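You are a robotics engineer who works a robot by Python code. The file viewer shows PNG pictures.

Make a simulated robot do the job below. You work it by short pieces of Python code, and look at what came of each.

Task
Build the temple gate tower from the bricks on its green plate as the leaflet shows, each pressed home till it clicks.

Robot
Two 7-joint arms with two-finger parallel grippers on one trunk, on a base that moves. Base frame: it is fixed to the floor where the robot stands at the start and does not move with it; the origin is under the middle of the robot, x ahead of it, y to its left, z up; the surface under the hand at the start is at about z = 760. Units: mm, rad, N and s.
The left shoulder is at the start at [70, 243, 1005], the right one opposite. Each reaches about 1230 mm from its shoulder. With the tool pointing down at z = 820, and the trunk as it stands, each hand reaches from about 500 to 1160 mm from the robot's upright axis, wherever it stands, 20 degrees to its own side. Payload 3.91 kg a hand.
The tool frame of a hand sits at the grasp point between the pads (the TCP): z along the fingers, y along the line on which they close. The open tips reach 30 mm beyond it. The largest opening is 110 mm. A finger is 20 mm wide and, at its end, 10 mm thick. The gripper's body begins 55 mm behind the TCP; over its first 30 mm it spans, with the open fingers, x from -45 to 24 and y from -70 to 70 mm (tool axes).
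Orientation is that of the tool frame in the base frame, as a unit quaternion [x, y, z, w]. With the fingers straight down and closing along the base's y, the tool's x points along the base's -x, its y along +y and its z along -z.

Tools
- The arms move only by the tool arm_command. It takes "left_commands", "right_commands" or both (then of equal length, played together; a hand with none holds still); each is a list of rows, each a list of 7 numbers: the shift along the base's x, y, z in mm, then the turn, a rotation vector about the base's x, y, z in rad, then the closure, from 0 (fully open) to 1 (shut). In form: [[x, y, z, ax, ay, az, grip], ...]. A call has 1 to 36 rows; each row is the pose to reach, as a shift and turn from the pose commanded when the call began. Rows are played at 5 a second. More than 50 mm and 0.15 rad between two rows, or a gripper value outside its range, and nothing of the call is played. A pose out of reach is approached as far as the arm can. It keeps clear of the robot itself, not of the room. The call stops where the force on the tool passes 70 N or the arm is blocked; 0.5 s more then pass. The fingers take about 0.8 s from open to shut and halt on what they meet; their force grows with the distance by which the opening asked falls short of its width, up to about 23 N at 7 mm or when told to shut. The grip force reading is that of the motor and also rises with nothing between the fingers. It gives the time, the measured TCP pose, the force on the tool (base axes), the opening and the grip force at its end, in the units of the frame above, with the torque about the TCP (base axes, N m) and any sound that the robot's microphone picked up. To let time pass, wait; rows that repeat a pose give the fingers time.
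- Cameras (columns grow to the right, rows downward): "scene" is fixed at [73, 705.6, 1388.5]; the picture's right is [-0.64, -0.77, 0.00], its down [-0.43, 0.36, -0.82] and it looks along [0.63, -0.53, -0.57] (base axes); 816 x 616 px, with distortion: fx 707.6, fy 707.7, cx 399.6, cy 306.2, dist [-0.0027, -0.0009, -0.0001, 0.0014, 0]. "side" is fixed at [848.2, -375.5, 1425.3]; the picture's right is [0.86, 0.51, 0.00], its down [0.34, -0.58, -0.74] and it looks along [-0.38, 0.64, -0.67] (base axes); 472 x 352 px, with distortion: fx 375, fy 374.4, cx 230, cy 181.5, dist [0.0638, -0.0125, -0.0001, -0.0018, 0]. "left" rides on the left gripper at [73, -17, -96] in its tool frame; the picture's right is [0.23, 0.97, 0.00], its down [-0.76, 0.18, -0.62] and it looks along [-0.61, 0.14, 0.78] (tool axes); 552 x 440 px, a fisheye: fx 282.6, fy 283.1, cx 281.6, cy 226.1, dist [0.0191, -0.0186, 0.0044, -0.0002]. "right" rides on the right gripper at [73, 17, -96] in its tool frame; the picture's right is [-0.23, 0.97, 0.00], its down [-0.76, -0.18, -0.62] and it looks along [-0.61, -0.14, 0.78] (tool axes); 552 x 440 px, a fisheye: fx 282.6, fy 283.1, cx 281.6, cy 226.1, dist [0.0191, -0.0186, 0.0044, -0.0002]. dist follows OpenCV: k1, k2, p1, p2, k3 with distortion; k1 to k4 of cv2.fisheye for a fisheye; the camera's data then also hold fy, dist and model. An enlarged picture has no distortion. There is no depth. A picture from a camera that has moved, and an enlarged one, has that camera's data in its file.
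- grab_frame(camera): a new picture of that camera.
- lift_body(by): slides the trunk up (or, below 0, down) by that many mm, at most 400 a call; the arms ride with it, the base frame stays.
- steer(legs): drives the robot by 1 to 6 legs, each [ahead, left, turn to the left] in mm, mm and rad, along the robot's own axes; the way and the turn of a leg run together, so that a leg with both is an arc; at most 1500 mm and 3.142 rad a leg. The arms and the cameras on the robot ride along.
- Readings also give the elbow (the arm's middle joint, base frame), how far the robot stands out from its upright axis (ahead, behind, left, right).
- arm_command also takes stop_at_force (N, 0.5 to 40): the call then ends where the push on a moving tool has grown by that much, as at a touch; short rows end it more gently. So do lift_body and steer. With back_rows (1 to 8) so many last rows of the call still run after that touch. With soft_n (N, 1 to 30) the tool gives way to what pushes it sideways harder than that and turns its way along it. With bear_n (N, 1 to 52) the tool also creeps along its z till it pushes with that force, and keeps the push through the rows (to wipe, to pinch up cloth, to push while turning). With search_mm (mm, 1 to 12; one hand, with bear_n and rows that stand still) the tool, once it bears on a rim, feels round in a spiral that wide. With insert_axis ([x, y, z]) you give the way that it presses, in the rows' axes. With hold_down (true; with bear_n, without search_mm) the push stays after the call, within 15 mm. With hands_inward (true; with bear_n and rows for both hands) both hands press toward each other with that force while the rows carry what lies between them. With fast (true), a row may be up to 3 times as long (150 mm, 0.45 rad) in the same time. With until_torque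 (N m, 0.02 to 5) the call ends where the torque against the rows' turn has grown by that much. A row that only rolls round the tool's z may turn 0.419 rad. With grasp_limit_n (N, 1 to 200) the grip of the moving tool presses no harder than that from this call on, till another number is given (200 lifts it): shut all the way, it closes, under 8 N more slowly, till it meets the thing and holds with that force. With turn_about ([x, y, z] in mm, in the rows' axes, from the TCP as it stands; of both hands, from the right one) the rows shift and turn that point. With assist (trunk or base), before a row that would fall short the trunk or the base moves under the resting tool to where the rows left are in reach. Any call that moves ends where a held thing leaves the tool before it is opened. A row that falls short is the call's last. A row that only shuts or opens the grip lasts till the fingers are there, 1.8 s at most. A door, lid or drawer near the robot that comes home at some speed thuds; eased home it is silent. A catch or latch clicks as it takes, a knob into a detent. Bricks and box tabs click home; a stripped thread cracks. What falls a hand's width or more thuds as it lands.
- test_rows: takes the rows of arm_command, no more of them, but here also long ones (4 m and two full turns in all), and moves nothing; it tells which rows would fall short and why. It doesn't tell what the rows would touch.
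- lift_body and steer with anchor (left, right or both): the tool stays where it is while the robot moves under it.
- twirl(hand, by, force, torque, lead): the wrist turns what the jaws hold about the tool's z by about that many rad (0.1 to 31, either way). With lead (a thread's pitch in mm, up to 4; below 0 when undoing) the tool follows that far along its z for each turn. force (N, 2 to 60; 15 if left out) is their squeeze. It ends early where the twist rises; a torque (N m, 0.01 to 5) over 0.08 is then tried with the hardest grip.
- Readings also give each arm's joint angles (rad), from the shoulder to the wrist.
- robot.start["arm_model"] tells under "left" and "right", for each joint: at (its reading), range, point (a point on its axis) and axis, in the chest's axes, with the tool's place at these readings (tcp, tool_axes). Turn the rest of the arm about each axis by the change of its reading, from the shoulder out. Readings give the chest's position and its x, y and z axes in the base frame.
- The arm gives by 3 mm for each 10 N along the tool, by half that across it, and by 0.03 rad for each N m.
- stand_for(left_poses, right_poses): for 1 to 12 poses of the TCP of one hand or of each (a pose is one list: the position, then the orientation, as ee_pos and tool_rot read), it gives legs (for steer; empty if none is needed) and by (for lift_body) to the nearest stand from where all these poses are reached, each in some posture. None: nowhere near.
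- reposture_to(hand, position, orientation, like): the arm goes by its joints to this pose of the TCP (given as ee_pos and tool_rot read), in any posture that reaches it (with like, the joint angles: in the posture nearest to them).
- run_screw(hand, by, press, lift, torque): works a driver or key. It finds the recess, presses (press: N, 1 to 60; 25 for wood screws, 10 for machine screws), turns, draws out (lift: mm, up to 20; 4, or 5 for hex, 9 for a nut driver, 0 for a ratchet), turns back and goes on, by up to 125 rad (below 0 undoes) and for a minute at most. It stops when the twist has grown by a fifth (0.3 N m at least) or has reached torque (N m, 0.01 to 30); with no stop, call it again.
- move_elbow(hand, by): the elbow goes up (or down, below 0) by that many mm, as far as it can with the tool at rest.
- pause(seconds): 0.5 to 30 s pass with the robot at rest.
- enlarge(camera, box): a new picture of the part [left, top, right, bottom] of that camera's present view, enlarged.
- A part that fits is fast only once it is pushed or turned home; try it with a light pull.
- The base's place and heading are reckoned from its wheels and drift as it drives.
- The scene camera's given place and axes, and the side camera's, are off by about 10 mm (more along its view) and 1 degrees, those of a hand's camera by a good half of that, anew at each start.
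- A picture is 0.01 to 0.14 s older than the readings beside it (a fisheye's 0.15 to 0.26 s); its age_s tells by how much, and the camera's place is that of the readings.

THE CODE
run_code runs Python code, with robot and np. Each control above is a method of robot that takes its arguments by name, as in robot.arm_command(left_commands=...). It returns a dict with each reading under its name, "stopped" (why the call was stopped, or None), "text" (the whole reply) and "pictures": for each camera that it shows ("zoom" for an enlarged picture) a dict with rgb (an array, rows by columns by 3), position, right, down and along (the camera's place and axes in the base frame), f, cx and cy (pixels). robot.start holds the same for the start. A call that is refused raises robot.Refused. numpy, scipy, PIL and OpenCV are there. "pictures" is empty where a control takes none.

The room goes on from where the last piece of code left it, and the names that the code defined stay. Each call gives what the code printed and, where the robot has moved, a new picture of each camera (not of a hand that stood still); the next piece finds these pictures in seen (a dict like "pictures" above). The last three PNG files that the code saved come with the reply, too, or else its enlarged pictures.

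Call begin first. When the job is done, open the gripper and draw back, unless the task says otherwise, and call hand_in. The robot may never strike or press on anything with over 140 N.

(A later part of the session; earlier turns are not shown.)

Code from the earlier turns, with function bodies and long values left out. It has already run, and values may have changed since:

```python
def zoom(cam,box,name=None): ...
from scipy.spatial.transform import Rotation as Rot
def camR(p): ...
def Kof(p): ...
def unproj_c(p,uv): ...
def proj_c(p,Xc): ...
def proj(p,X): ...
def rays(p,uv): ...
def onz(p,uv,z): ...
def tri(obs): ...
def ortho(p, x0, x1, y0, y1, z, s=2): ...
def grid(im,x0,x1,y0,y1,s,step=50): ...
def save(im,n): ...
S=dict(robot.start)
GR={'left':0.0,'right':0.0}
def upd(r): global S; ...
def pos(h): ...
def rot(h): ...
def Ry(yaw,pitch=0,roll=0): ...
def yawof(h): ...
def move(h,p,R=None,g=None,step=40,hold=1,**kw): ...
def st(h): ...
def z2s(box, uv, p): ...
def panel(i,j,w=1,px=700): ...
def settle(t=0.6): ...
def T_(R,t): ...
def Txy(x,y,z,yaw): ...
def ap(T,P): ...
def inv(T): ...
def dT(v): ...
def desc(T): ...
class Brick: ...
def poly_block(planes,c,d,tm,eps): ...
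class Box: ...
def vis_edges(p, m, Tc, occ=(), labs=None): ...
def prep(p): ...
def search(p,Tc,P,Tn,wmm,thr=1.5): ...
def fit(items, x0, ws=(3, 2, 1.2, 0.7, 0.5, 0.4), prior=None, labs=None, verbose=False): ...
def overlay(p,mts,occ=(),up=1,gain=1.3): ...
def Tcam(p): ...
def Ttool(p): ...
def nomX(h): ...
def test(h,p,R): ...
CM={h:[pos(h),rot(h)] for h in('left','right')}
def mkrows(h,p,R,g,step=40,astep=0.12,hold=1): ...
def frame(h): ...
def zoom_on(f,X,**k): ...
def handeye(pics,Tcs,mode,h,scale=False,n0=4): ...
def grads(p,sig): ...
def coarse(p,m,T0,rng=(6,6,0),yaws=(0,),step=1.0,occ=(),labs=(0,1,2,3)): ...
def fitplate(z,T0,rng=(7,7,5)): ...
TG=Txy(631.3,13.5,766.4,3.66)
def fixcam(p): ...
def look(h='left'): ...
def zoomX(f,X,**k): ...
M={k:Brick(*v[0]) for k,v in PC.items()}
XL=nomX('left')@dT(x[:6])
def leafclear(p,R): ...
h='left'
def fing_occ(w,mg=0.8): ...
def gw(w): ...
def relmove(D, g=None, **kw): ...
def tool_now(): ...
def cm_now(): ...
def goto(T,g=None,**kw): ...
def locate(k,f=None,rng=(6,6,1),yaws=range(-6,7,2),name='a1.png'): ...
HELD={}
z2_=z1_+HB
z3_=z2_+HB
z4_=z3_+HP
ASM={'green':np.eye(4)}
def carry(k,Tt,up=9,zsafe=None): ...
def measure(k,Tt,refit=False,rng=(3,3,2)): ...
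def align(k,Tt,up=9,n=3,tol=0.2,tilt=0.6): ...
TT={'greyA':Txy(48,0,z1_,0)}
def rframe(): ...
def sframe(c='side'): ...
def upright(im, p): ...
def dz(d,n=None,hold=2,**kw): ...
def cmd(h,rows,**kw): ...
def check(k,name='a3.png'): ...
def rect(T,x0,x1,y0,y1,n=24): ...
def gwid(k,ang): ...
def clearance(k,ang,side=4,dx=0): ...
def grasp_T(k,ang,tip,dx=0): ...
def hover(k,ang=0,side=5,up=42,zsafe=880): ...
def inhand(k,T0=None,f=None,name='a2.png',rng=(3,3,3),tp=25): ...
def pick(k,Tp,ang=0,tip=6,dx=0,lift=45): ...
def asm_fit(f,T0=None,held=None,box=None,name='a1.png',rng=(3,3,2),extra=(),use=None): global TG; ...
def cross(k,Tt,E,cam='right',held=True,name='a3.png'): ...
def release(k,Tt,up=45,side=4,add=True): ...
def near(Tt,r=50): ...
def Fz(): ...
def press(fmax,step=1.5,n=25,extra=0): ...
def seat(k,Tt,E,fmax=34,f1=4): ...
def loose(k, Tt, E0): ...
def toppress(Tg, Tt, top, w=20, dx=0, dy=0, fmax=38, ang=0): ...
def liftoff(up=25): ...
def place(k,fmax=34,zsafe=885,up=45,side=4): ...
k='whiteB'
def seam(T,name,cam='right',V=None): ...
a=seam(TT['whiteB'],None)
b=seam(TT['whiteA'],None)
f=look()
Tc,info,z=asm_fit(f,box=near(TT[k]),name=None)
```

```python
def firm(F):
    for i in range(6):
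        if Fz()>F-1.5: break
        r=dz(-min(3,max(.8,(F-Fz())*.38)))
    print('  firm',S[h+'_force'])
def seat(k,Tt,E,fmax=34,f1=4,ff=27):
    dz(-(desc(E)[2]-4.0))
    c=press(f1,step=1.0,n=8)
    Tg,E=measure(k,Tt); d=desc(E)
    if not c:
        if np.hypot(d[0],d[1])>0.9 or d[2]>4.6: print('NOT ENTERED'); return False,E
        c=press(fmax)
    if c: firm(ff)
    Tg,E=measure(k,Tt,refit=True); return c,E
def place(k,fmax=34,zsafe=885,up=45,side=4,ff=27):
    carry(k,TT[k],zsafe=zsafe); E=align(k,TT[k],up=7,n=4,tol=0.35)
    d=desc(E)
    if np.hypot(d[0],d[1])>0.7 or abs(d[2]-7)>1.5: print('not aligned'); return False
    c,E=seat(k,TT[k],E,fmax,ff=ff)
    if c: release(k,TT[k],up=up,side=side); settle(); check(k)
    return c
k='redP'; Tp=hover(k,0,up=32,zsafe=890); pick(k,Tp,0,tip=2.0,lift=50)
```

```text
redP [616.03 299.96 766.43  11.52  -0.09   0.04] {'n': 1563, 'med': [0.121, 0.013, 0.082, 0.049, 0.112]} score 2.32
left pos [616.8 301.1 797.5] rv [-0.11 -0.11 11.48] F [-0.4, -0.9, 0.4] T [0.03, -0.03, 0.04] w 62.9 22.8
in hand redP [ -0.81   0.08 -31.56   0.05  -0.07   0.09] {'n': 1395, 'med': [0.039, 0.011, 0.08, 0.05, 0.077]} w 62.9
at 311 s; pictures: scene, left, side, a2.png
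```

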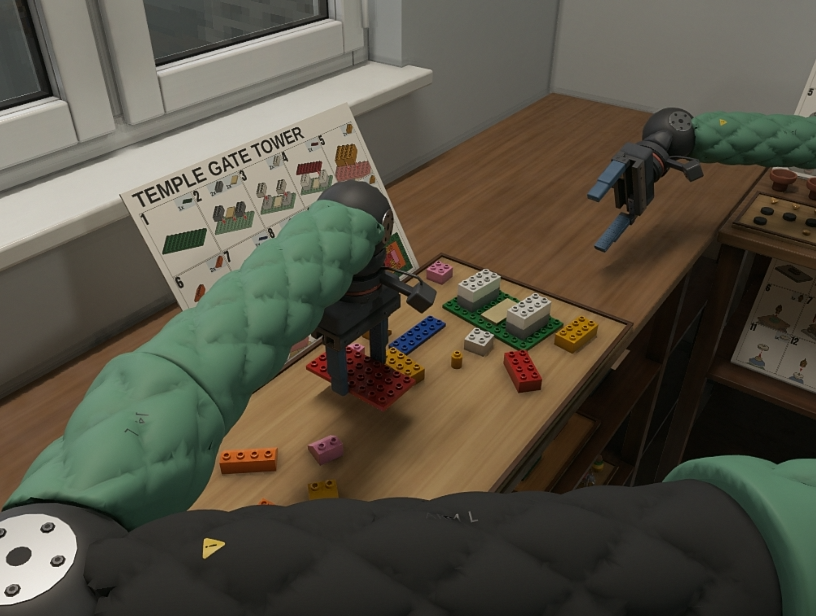

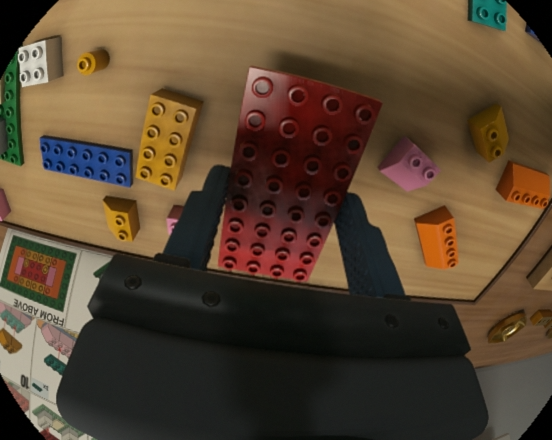

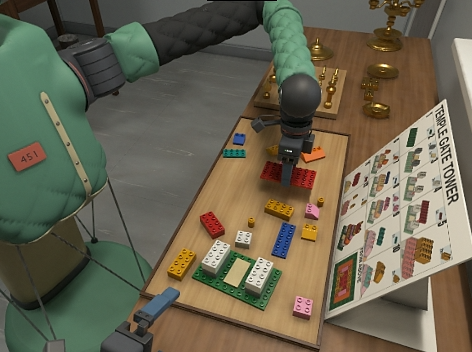

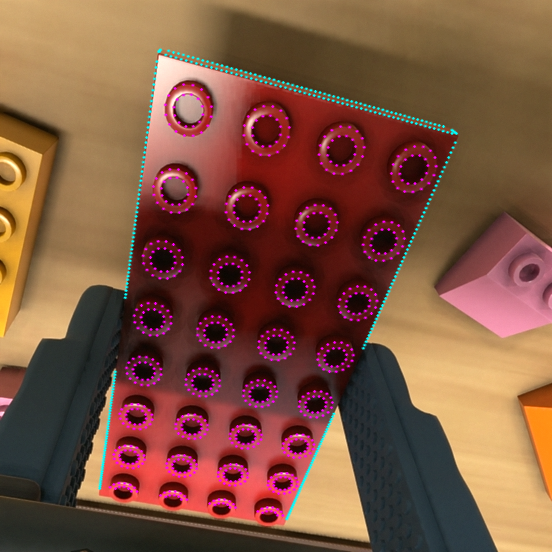

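```python
def near(Tt,r=50):
    return np.array([[np.clip(Tt[0,3]+a,-80,80),b,zz] for a in(-r-30,r) for b in(-48,48) for zz in(max(6,Tt[2,3]-50),Tt[2,3]+10)])
TT['redP']=Txy(0,0,z3_,0)
carry(k,TT[k],zsafe=890); E=align(k,TT[k],up=8,n=3,tol=0.3); E2=cross(k,TT[k],E); st(h)
```

```text
in hand redP [ -0.83   0.04 -31.56   0.03  -0.05   0.06] {'n': 1395, 'med': [0.052, 0.022, 0.067, 0.04, 0.082]} w 62.9
piece rel. seat [ 0.39 -1.72 16.1   0.08  0.37 -0.46] {'n': 952, 'med': [0.064, 0.071, 0.138, 0.147, 0.179], 's': 2.22, 'TG': array([633.64,  14.71, 766.65,   3.04,  -0.29,   0.06])}
piece rel. seat [ 0.31 -0.42  8.3   0.1   0.07  0.  ] {'n': 990, 'med': [0.07, 0.081, 0.151, 0.143, 0.202], 's': 2.39, 'TG': array([633.02,  15.48, 766.34,   3.14,  -0.23,  -0.07])}
piece rel. seat [-0.25  0.09  7.89  0.1   0.01  0.01] {'n': 1001, 'med': [0.09, 0.105, 0.152, 0.118, 0.214], 's': 2.08, 'TG': array([632.75,  13.3 , 766.96,   3.14,  -0.16,  -0.07])}
right sees piece rel. seat [-0.15  0.39  7.53 -0.01 -0.09  0.17] 1175 [0.057, 0.096, 0.175, 0.157, 0.109] [0.149, 0.086, 0.153, 0.144, 0.097]
left pos [633.1  13.5 851.2] rv [-0.11 -0.11  3.21] F [-0.1, 0.0, 0.6] T [-0.02, 0.0, 0.01] w 62.9 22.9
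at 318 s; pictures: scene, left, side, a2.png, a1.png, a3.png
```

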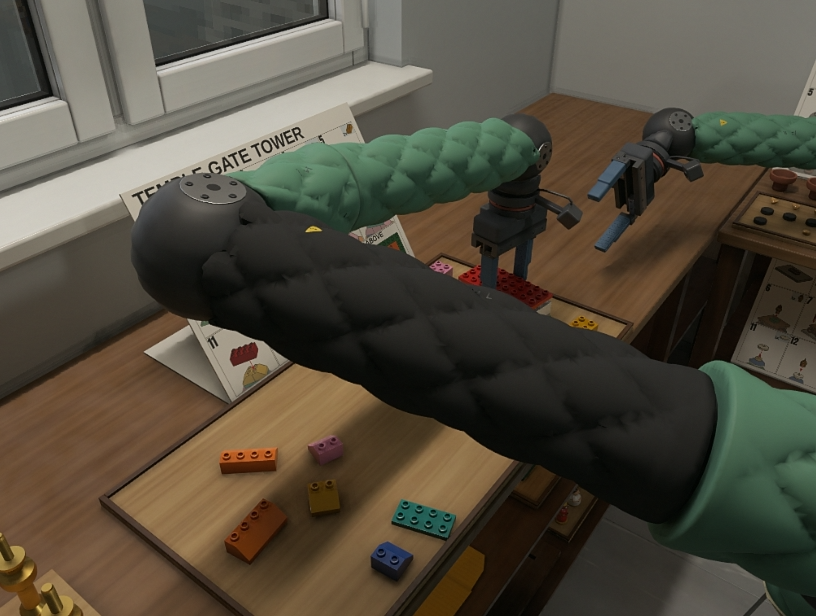

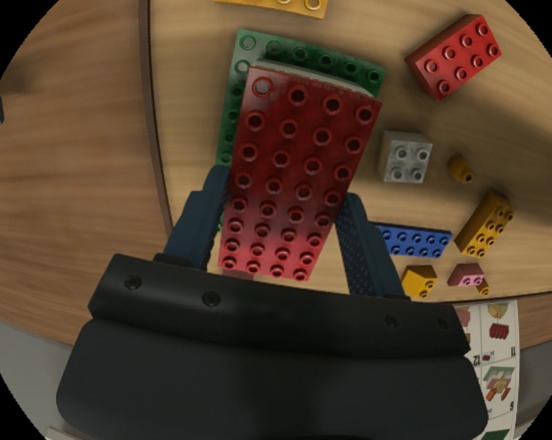

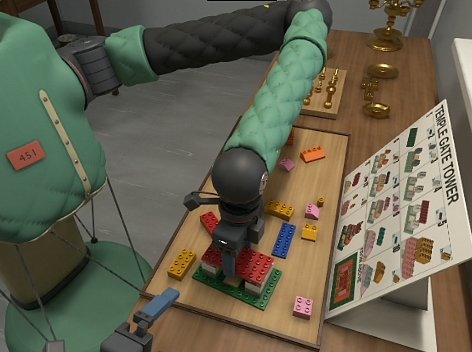

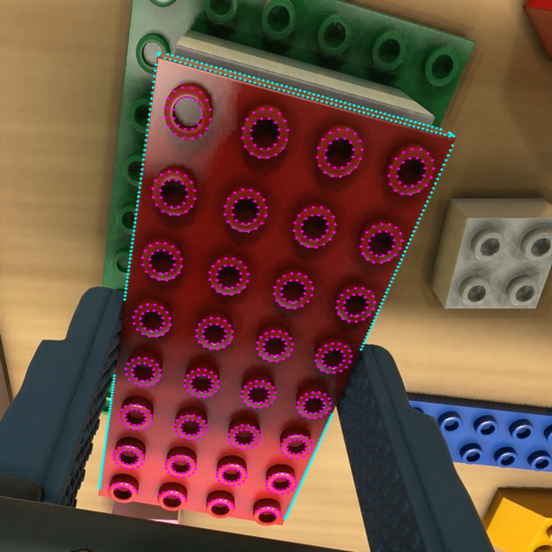

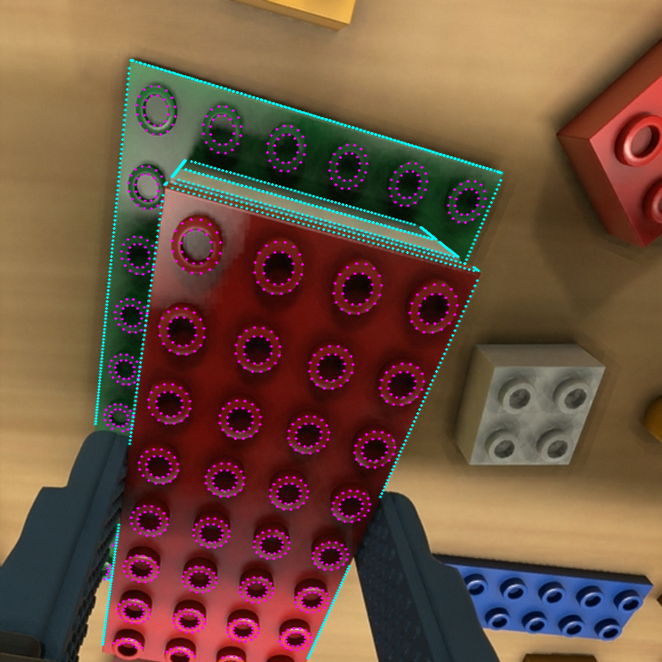

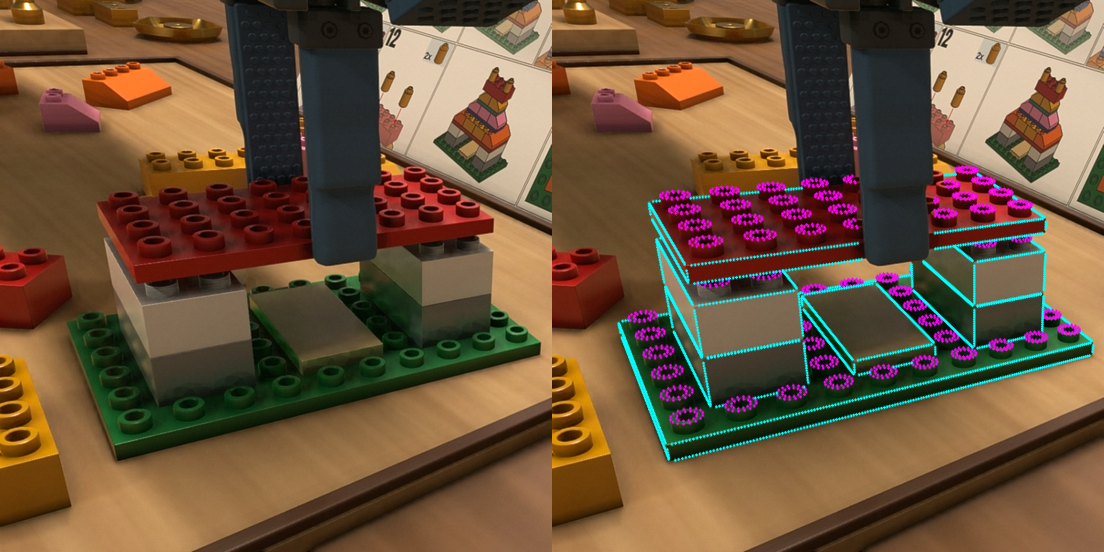

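```python
dz(-3.6); c=press(4,step=1.0,n=8); Tg,E=measure(k,TT[k]); d=desc(E)
if np.hypot(d[0],d[1])<0.7 and d[2]<4.5:
    c=press(20); Tg,E=measure(k,TT[k]); release(k,TT[k],add=False,up=30); settle(); E=cross(k,TT[k],E,held=False); Tg,E=loose(k,TT[k],E)
```

```text
z 845.4/846.1 [0.2, -0.3, 1.9] [-0.01, 0.04, 0.04]
  z 844.4/846.1 [-0.2, 1.2, 4.4] [0.0, 0.0, -0.01]
  z 843.4/846.0 [-2.0, 2.0, 6.0] [0.01, 0.09, -0.06]
piece rel. seat [ 0.04 -0.08  3.75  0.07  0.18 -0.03] {'n': 1001, 'med': [0.073, 0.083, 0.148, 0.153, 0.225], 's': 2.6, 'TG': array([632.98,  14.5 , 765.89,   3.17,  -0.34,  -0.03])}
  z 841.9/845.9 [-1.7, 1.3, 9.9] [0.02, 0.08, -0.02]
  z 840.4/845.8 [-1.9, 1.2, 13.0] [0.05, 0.13, 0.04]
  z 838.9/845.7 [-2.2, 2.3, 17.6] [0.05, 0.18, -0.08]
  z 837.4/845.7 [-2.2, 2.8, 21.1] [0.05, 0.13, -0.07]
piece rel. seat [ 0.05 -0.11  3.45  0.08  0.2  -0.01] {'n': 992, 'med': [0.064, 0.076, 0.159, 0.151, 0.232], 's': 3.04, 'TG': array([633.08,  14.51, 765.89,   3.16,  -0.36,  -0.05])}
right sees piece rel. seat [ 0.11  0.32  3.03 -0.05 -0.02  0.16] 1448 [0.053, 0.058, 0.201, 0.149, 0.11] [0.151, 0.091, 0.155, 0.14, 0.084]
left sees [ 0.07 -0.16  3.43 -0.01  0.13  0.01] {'n': 1531, 'med': [0.059, 0.06, 0.091, 0.044, 0.104]}
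at 330 s; pictures: scene, left, side, a3.png, a1.png
```

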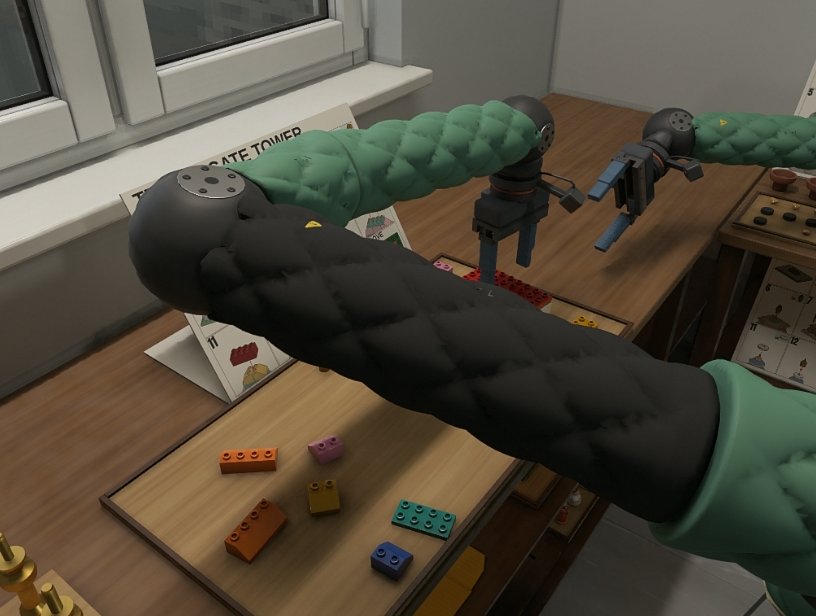

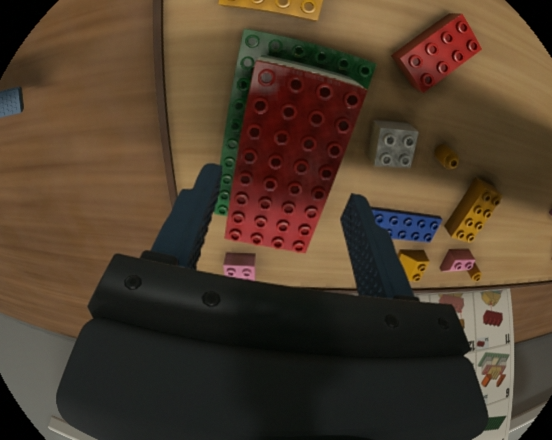

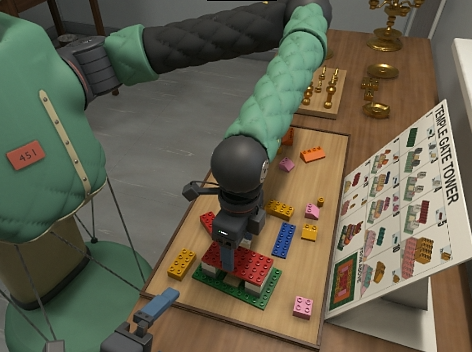

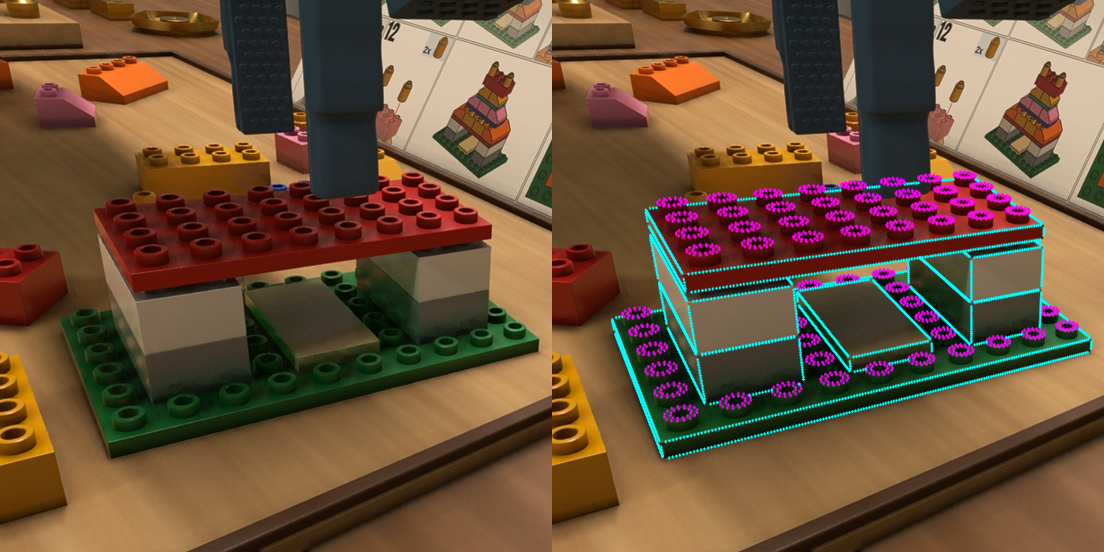

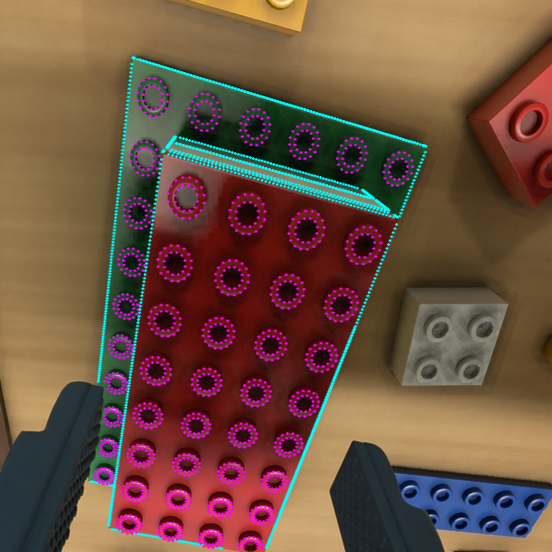

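```python
move(h,CM[h][0]+[0,0,10],Ry(-86.8),g=gw(72)); f=look(); T0=inv(Tcam(f))@TG
Tc,info,z=asm_fit(f,box=near(TT[k]),extra=[(M[k],T0@TT[k]@E)]); print(info)
c=toppress(XL@Tc,TT[k],3.4+6.3+4.3,w=72,ang=-90,fmax=54); print(c)
if c: firm(50)
liftoff(30); settle(); E=cross(k,TT[k],Txy(0,0,0 if c else 2,0),held=False)
```

```text
{'n': 1364, 'med': [0.068, 0.103, 0.125, 0.156, 0.241], 's': 2.8, 'TG': array([633.67,  15.52, 765.26,   3.25,  -0.07,   0.03])}
  z 854.7/857.2 [-0.6, 0.9, 3.0] [0.01, -0.03, -0.02]
  z 853.2/857.2 [-1.6, 1.0, 6.5] [0.07, 0.04, 0.04]
  z 851.7/857.1 [-2.1, 0.7, 11.3] [0.1, 0.03, -0.03]
  z 850.2/857.1 [-1.1, 1.3, 13.4] [0.08, 0.07, 0.02]
  z 848.7/857.1 [-2.2, 1.8, 18.9] [0.1, 0.05, 0.01]
  z 847.2/857.1 [-2.5, 3.3, 20.1] [0.11, 0.1, -0.02]
  z 845.7/857.0 [-3.3, 2.2, 25.5] [0.11, 0.1, 0.02]
  z 844.2/857.0 [-3.2, 2.3, 27.6] [0.14, 0.12, 0.05]
  z 842.7/856.0 [-3.3, 3.2, 32.4] [0.12, 0.16, 0.0]
  z 841.2/856.0 [-0.8, 5.3, 35.2] [0.16, 0.14, -0.03]
  z 839.7/855.9 [-2.7, 4.4, 37.3] [0.15, 0.21, 0.04]
>> heard: click
  z 838.2/853.3 [-4.9, 3.1, 36.3] [0.17, 0.18, -0.02]
   [-2.2, 5.9, 37.4]
True
deviation [-0.51  1.33 -6.03]
  firm [-4.6, 4.8, 50.2]
right sees piece rel. seat [ 0.17  0.41 -0.14 -0.05  0.05  0.05] 1534 [0.055, 0.134, 0.183, 0.157, 0.126] [0.141, 0.077, 0.148, 0.137, 0.108]
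at 351 s; pictures: scene, left, side, a1.png, a3.png
```

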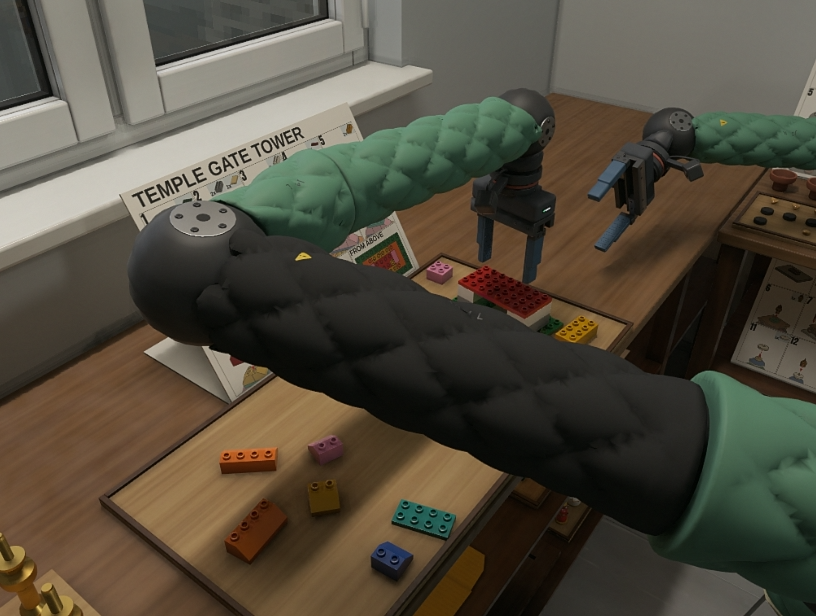

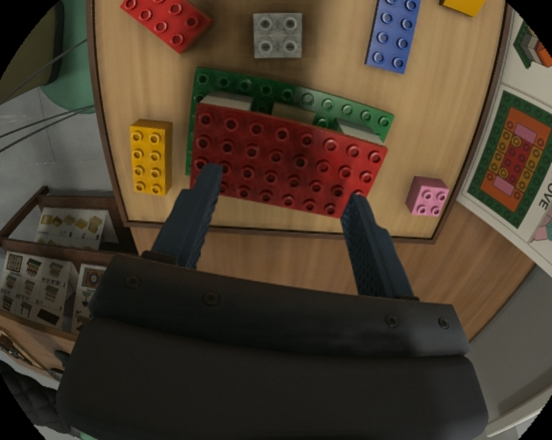

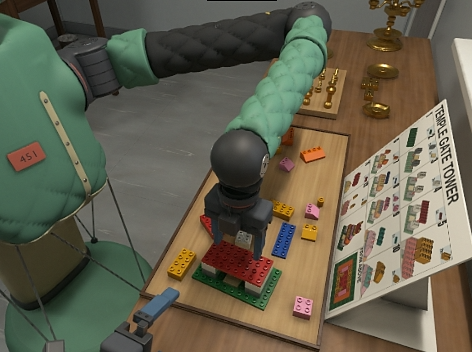

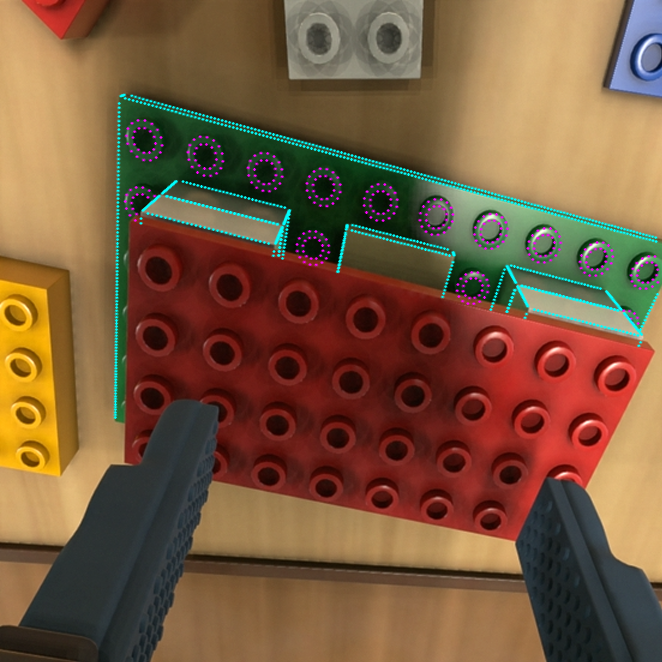

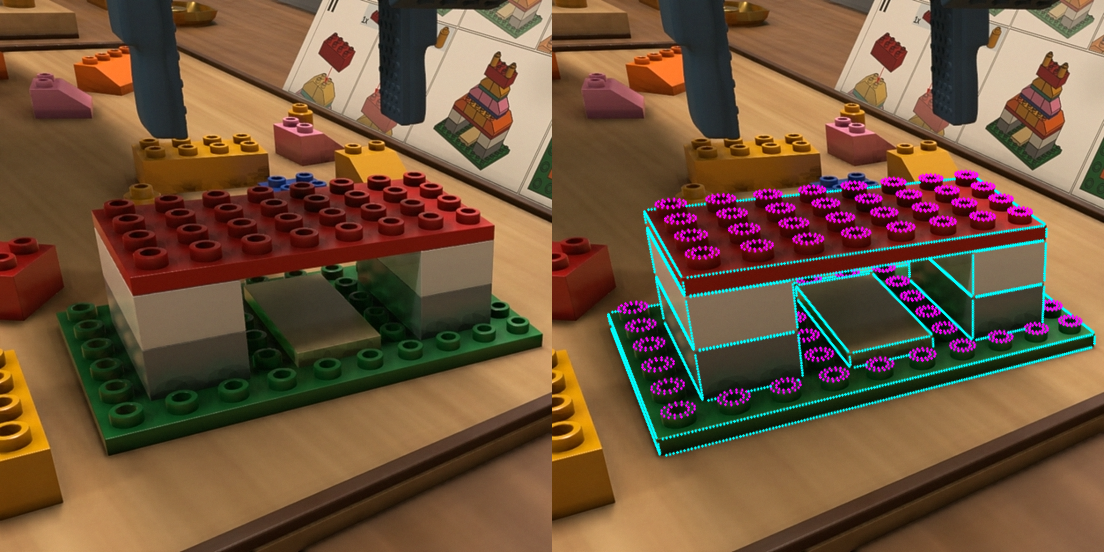

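```python
ASM['redP']=TT['redP']
def cmd(h,rows,**kw):
    r=robot.arm_command(**{h+'_commands':[[float(x) for x in q] for q in rows]},**kw); upd(r); GR[h]=rows[-1][6]
    CM[h]=[CM[h][0]+np.array(rows[-1][:3]),Rot.from_rotvec(rows[-1][3:6])*CM[h][1]]
    dev=CM[h][0]-pos(h); dev[2]+=0.42*S[h+'_force'][2]
    if r['stopped']: print('STOPPED:',r['stopped'])
    if r['stopped'] or np.linalg.norm(dev)>6 or 'bear_n' in kw:
        if not r['stopped'] and 'bear_n' not in kw: print('deviation',dev)
        CM[h]=[pos(h)-[0,0,0.42*S[h+'_force'][2]],rot(h)]
    known=('time','left_','right_','left joints','right joints','trunk travel','robot x','stands out','chest ','stopped in')
    for l in r['text'].split('\n'):
        if not l.startswith(known): print('>>',l)
    return r
print(CM[h][0]-pos(h)); CM[h]=[pos(h),rot(h)]
def near(Tt,r=50):
    return np.array([[np.clip(Tt[0,3]+a,-80,80),b,zz] for a in(-r-15,r) for b in(-40,40) for zz in(max(6,Tt[2,3]-25),Tt[2,3]+10)])
def place(k,away=None,fmax=34,zsafe=900,up=45,side=4,ff=27,top=19.2):
    Tt=TT[k]
    if away is None: carry(k,Tt,zsafe=zsafe); Ta=Tt
    else:
        off=T_(np.eye(3),np.array([*away,0.])); o=lambda s:T_(np.eye(3),np.array([*away,0.])*s)
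        carry(k,o(2)@Tt,up=top+4,zsafe=zsafe); Tg,E=measure(k,Tt,refit=True,rng=(5,5,3))
        relmove(Tg@o(1.8)@Tt@Txy(0,0,top+6,0)@inv(HELD[k]),step=6,hold=0); Tg,E=measure(k,Tt)
        r=relmove(Tg@o(1.5)@Tt@Txy(0,0,8,0)@inv(HELD[k]),step=4,stop_at_force=4)
        if r['stopped']: return False
        Ta=o(0.1)@Tt
    E=align(k,Ta,up=7,n=5,tol=0.35); d=desc(E)
    if np.hypot(d[0],d[1])>0.7 or abs(d[2]-7)>1.5: print('not aligned'); return False
    c,E=seat(k,Tt,E,fmax,ff=ff)
    if c: release(k,Tt,up=up,side=side); settle(); check(k)
    return c
k='yelA'; Tp=hover(k,180,zsafe=900); pick(k,Tp,180)
```

```text
[ 1.2  -2.4   4.82]
yelA [633.07 218.84 766.76  91.38   0.09   0.01] {'n': 562, 'med': [0.062, 0.125, 0.05, 0.078, 0.162]} score 1.47
left pos [634.3 217.9 802.6] rv [ -0.38   0.   -88.38] F [-0.6, -0.4, 1.0] T [0.02, 0.05, -0.01] w 62.8 23.2
in hand yelA [ -0.24   0.05 -36.17 179.76   0.13  -0.12] {'n': 511, 'med': [0.049, 0.015, 0.053, 0.074, 0.14]} w 62.8
at 361 s; pictures: scene, left, side, a2.png
```

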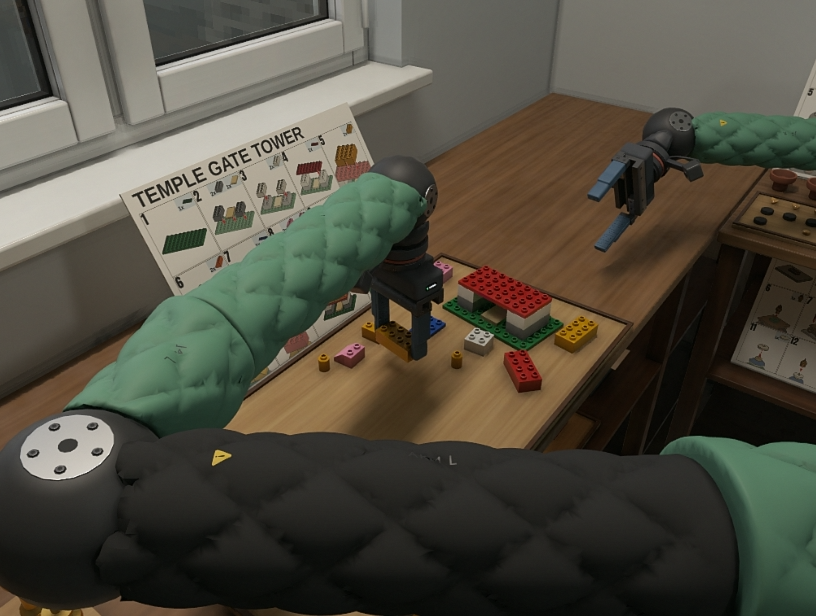

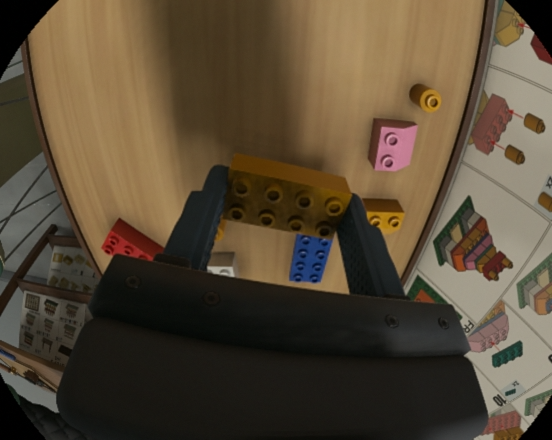

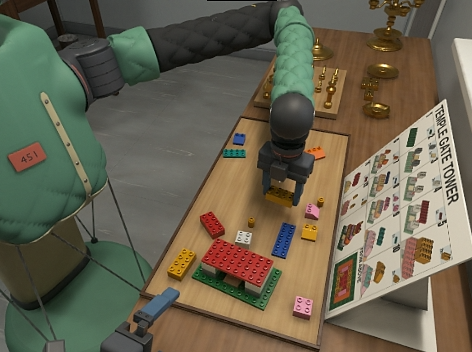

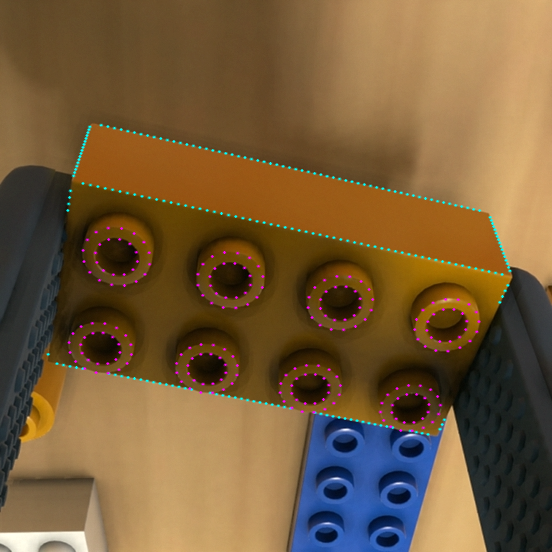

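```python
TT['yelA']=Txy(16,0,z4_,180); print(place(k))
```

```text
in hand yelA [ -0.23   0.03 -36.09 179.65   0.41  -0.13] {'n': 509, 'med': [0.034, 0.02, 0.048, 0.047, 0.142]} w 62.8
piece rel. seat [-1.46  1.42 15.06 -0.46  0.67 -0.1 ] {'n': 1505, 'med': [0.135, 0.103, 0.147, 0.072, 0.201], 's': 2.72, 'TG': array([632.66,  15.66, 767.43,   3.32,  -0.08,   0.13])}
piece rel. seat [ 0.14 -0.27  6.23  0.4   0.15  0.27] {'n': 1528, 'med': [0.077, 0.11, 0.157, 0.094, 0.157], 's': 3.27, 'TG': array([632.83,  14.74, 767.58,   3.38,  -0.02,   0.18])}
piece rel. seat [-0.15 -0.04  7.15 -0.1   0.1   0.03] {'n': 1616, 'med': [0.091, 0.077, 0.171, 0.103, 0.148], 's': 2.5, 'TG': array([633.48,  15.32, 767.14,   3.31,  -0.08,   0.05])}
  z 857.9/858.5 [0.2, 0.4, -0.2] [0.01, -0.03, -0.04]
  z 856.9/858.1 [-1.3, 0.8, 3.3] [-0.07, -0.04, 0.0]
  z 855.9/858.1 [-0.8, 0.5, 3.0] [-0.02, 0.06, 0.04]
  z 854.9/856.4 [-1.8, 0.9, 5.8] [-0.01, 0.02, -0.01]
piece rel. seat [-0.17 -0.03  3.35 -0.18 -0.2  -0.12] {'n': 1412, 'med': [0.069, 0.059, 0.139, 0.072, 0.133], 's': 2.83, 'TG': array([632.59,  15.14, 765.76,   3.27,  -0.04,   0.25])}
  z 853.4/856.2 [-1.5, 0.8, 10.2] [-0.01, 0.08, -0.03]
  z 851.9/856.1 [-1.5, 1.2, 13.4] [-0.01, 0.08, 0.03]
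  z 850.4/856.0 [-2.5, 2.6, 14.7] [0.01, 0.05, -0.07]
  z 848.9/857.0 [-1.7, 1.8, 20.4] [0.02, 0.08, 0.01]
  z 847.4/853.9 [-1.8, 1.7, 17.4] [0.03, 0.12, 0.07]
  z 845.9/853.8 [-1.8, 1.8, 20.4] [0.04, 0.08, -0.05]
>> heard: click
  z 844.4/853.6 [-3.6, 2.8, 24.0] [-0.01, 0.02, -0.04]
  firm [-3.6, 4.2, 27.1]
in hand yelA [ -0.16   0.   -36.12 179.66   0.54  -0.07] {'n': 507, 'med': [0.024, 0.019, 0.056, 0.04, 0.136]} w 62.8
piece rel. seat [ 0.17  0.17  0.76 -0.02 -0.21  0.05] {'n': 1524, 'med': [0.069, 0.081, 0.151, 0.119, 0.246], 's': 2.54, 'TG': array([632.67,  15.56, 765.31,   3.12,  -0.41,   0.02])}
right sees piece rel. seat [-0.04 -0.05  0.03 -0.14  0.03 -0.25] 514 [0.102, 0.131, 0.116, 0.075, 0.062] [0.108, 0.06, 0.09, 0.071, 0.065]
True
at 385 s; pictures: scene, left, side, a2.png, a1.png, a3.png
```

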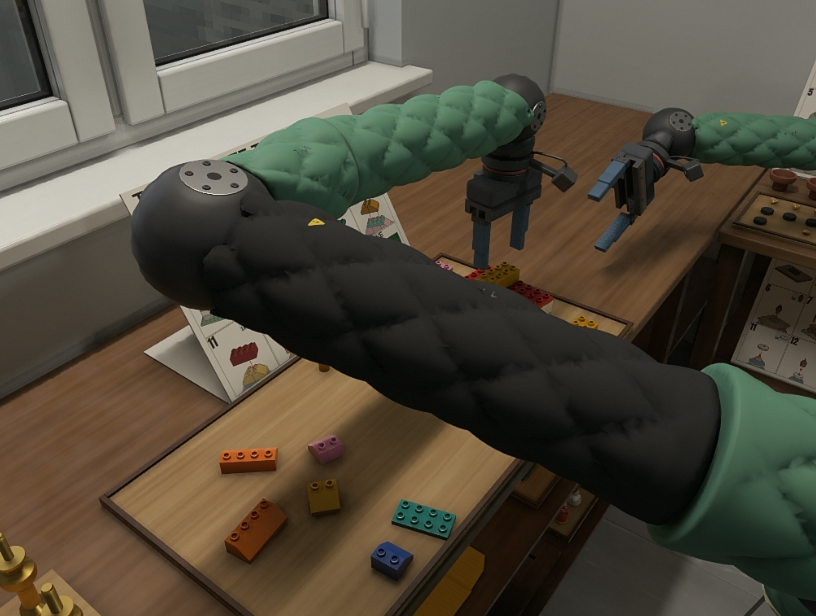

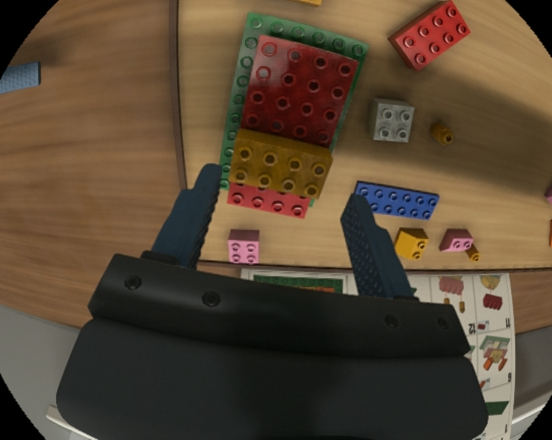

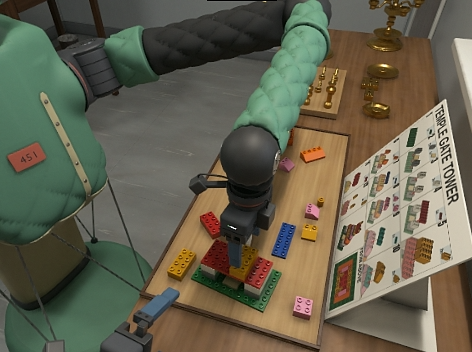

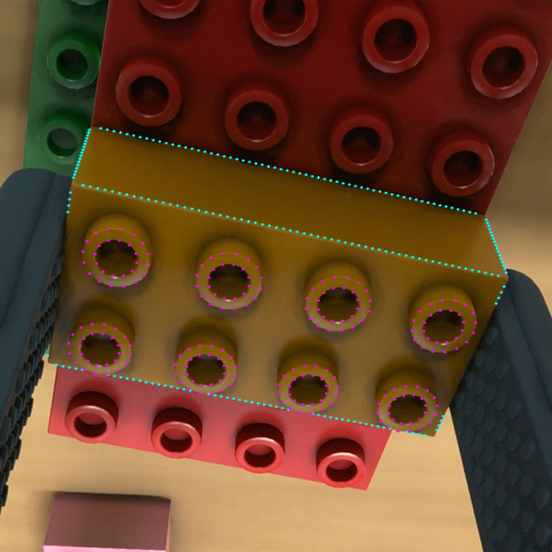

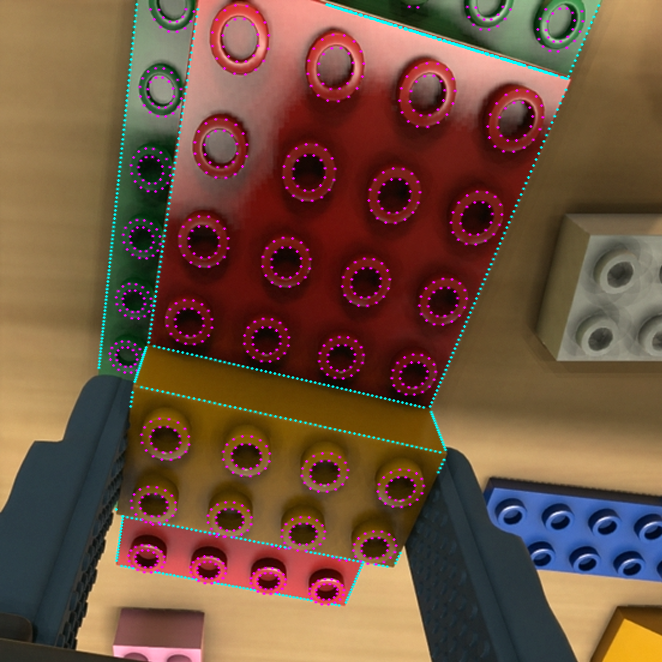

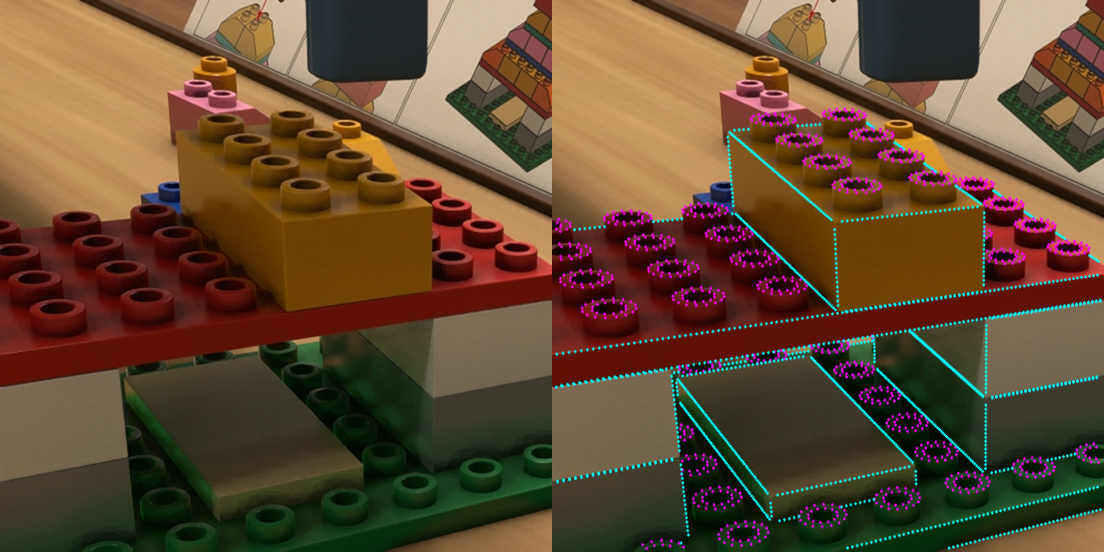

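```python
def measure(k,Tt,refit=False,rng=(3,3,2)):
    f=look()
    if refit: inhand(k,f=f,rng=(1.5,1.5,1.5))
    use=[j for j in ASM if ASM[j][2,3]+M[j].h>Tt[2,3]-USEH]
    Tc,info,z=asm_fit(f,held=k,box=near(Tt),rng=rng,use=use)
    E=inv(XL@Tc@Tt)@HELD[k]
    print('piece rel. seat',desc(E),info); return XL@Tc,E
USEH=30
k='yelB'
if test(h,(525,-24,803),5):
    Tp=hover(k,0,zsafe=910); print(clearance(k,0,5)); pick(k,Tp,0)
```

```text
(525, -24, 803) every row is in reach
yelB [524.47 -25.17 767.18   4.73  -0.05   0.03] {'n': 562, 'med': [0.028, 0.072, 0.043, 0.056, 0.198]} score 1.60
[(27.0, 'green'), (21.4, 'green')]
left pos [524.6 -26.3 803.1] rv [-0.23 -0.11  5.16] F [0.0, -0.1, -0.3] T [0.0, 0.0, 0.03] w 62.7 22.9
in hand yelB [  0.59   0.2  -35.53  -0.25  -0.49   0.33] {'n': 511, 'med': [0.027, 0.041, 0.042, 0.049, 0.151]} w 62.7
at 394 s; pictures: scene, left, side, a2.png
```

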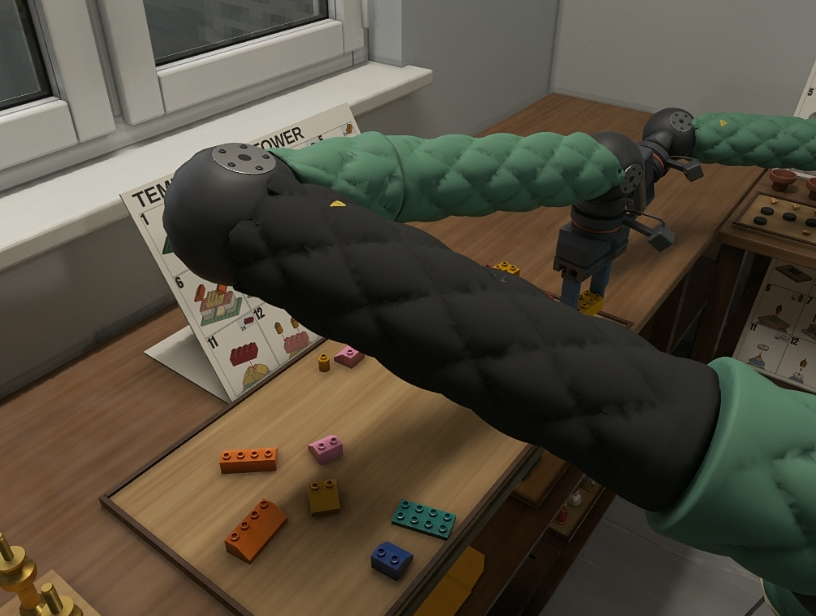

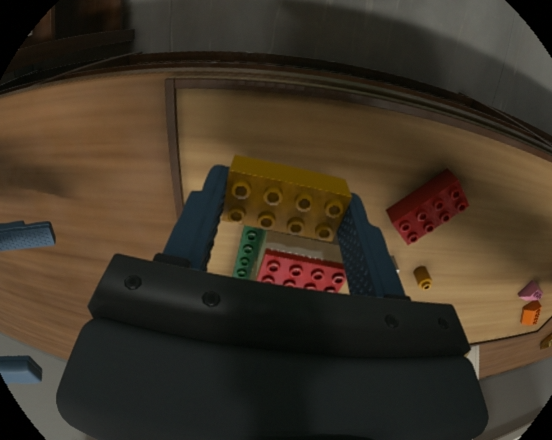

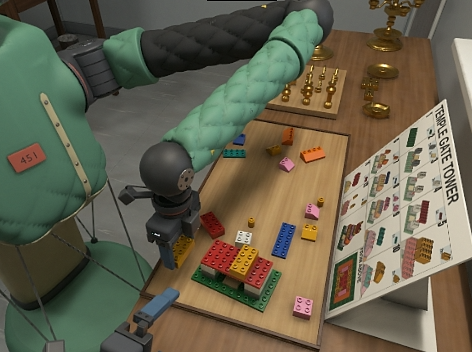

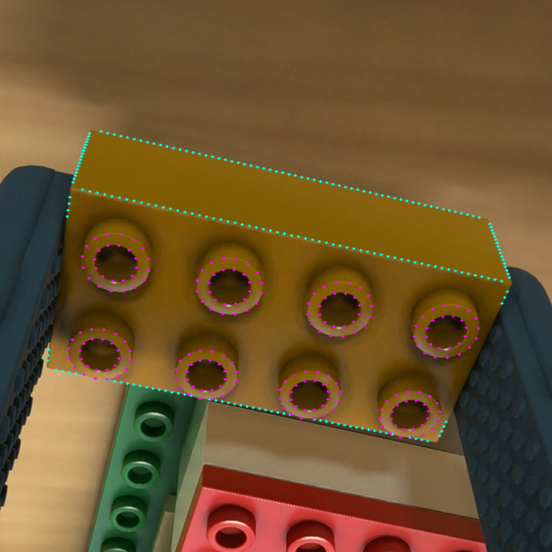

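```python
TT['yelB']=Txy(-16,0,z4_,0); print(place(k,away=(-1,0)))
```

```text
in hand yelB [  0.37   0.04 -35.32  -0.4   -0.23   0.06] {'n': 504, 'med': [0.041, 0.029, 0.058, 0.06, 0.15]} w 62.7
piece rel. seat [-3.24  2.73 29.09 -0.07 -0.11 -0.18] {'n': 1155, 'med': [0.079, 0.019, 0.151, 0.12, 0.141], 's': 3.02, 'TG': array([634.02,  11.89, 766.25,   3.11,   0.1 ,   0.13])}
piece rel. seat [-1.3  -0.35 24.67 -0.07 -0.11 -0.18] {'n': 1165, 'med': [0.074, 0.026, 0.164, 0.118, 0.093], 's': 2.64, 'TG': array([633.43,  10.85, 766.97,   3.11,   0.1 ,   0.13])}
in hand yelB [  0.4    0.05 -35.32  -0.34  -0.4    0.07] {'n': 508, 'med': [0.029, 0.016, 0.055, 0.049, 0.145]} w 62.7
piece rel. seat [-1.56 -0.22  8.88 -0.02 -0.28 -0.21] {'n': 1211, 'med': [0.073, 0.024, 0.148, 0.092, 0.061], 's': 2.67, 'TG': array([632.75,  12.85, 766.37,   3.12,   0.11,   0.17])}
piece rel. seat [-0.06  0.49  6.68 -0.03  0.17  0.19] {'n': 1200, 'med': [0.076, 0.029, 0.124, 0.095, 0.084], 's': 3.08, 'TG': array([632.52,  12.11, 767.47,   3.13,   0.1 ,   0.12])}
piece rel. seat [ 0.29  0.13  6.89 -0.03  0.16  0.2 ] {'n': 1190, 'med': [0.076, 0.03, 0.123, 0.094, 0.086], 's': 2.82, 'TG': array([634.15,  10.93, 767.16,   3.13,   0.11,   0.11])}
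  z 856.9/856.3 [-0.5, 0.6, 1.3] [-0.01, -0.02, 0.0]
  z 855.9/856.2 [1.3, -1.6, 3.8] [-0.01, -0.07, -0.01]
  z 854.9/856.1 [0.8, -0.6, 5.7] [-0.05, -0.04, 0.05]
piece rel. seat [-0.06  0.03  3.38 -0.22  0.01  0.02] {'n': 1201, 'med': [0.073, 0.025, 0.123, 0.081, 0.081], 's': 2.4, 'TG': array([633.41,  12.76, 766.15,   3.32,   0.15,   0.28])}
  z 853.4/856.0 [1.0, -0.5, 7.7] [-0.03, -0.02, 0.05]
  z 851.9/855.8 [0.8, -0.8, 13.3] [-0.07, -0.08, 0.02]
  z 850.4/856.4 [-1.4, 1.1, 15.9] [-0.01, 0.03, -0.02]
  z 848.9/856.3 [1.6, -0.3, 18.2] [0.01, 0.0, -0.02]
  z 847.4/854.2 [0.6, -0.6, 16.9] [-0.01, -0.01, -0.03]
  z 845.9/854.1 [0.3, 0.5, 20.8] [-0.01, -0.05, -0.03]
>> heard: click
  z 844.4/854.0 [-0.1, 0.0, 22.8] [-0.07, -0.07, 0.02]
  firm [-0.4, 1.5, 28.2]
in hand yelB [  0.48   0.05 -35.31  -0.28  -0.47  -0.02] {'n': 507, 'med': [0.021, 0.015, 0.047, 0.046, 0.156]} w 62.7
piece rel. seat [ 0.03  0.03 -0.07 -0.17 -0.38 -0.3 ] {'n': 1203, 'med': [0.068, 0.022, 0.138, 0.109, 0.109], 's': 3.09, 'TG': array([633.65,  11.  , 767.32,   3.22,   0.13,   0.29])}
right sees piece rel. seat [ 0.04  0.39 -0.14 -0.09  0.1   0.12] 527 [0.049, 0.133, 0.122, 0.058, 0.083] [0.086, 0.091, 0.107, 0.073, 0.094]
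True
at 418 s; pictures: scene, left, side, a2.png, a1.png, a3.png
```

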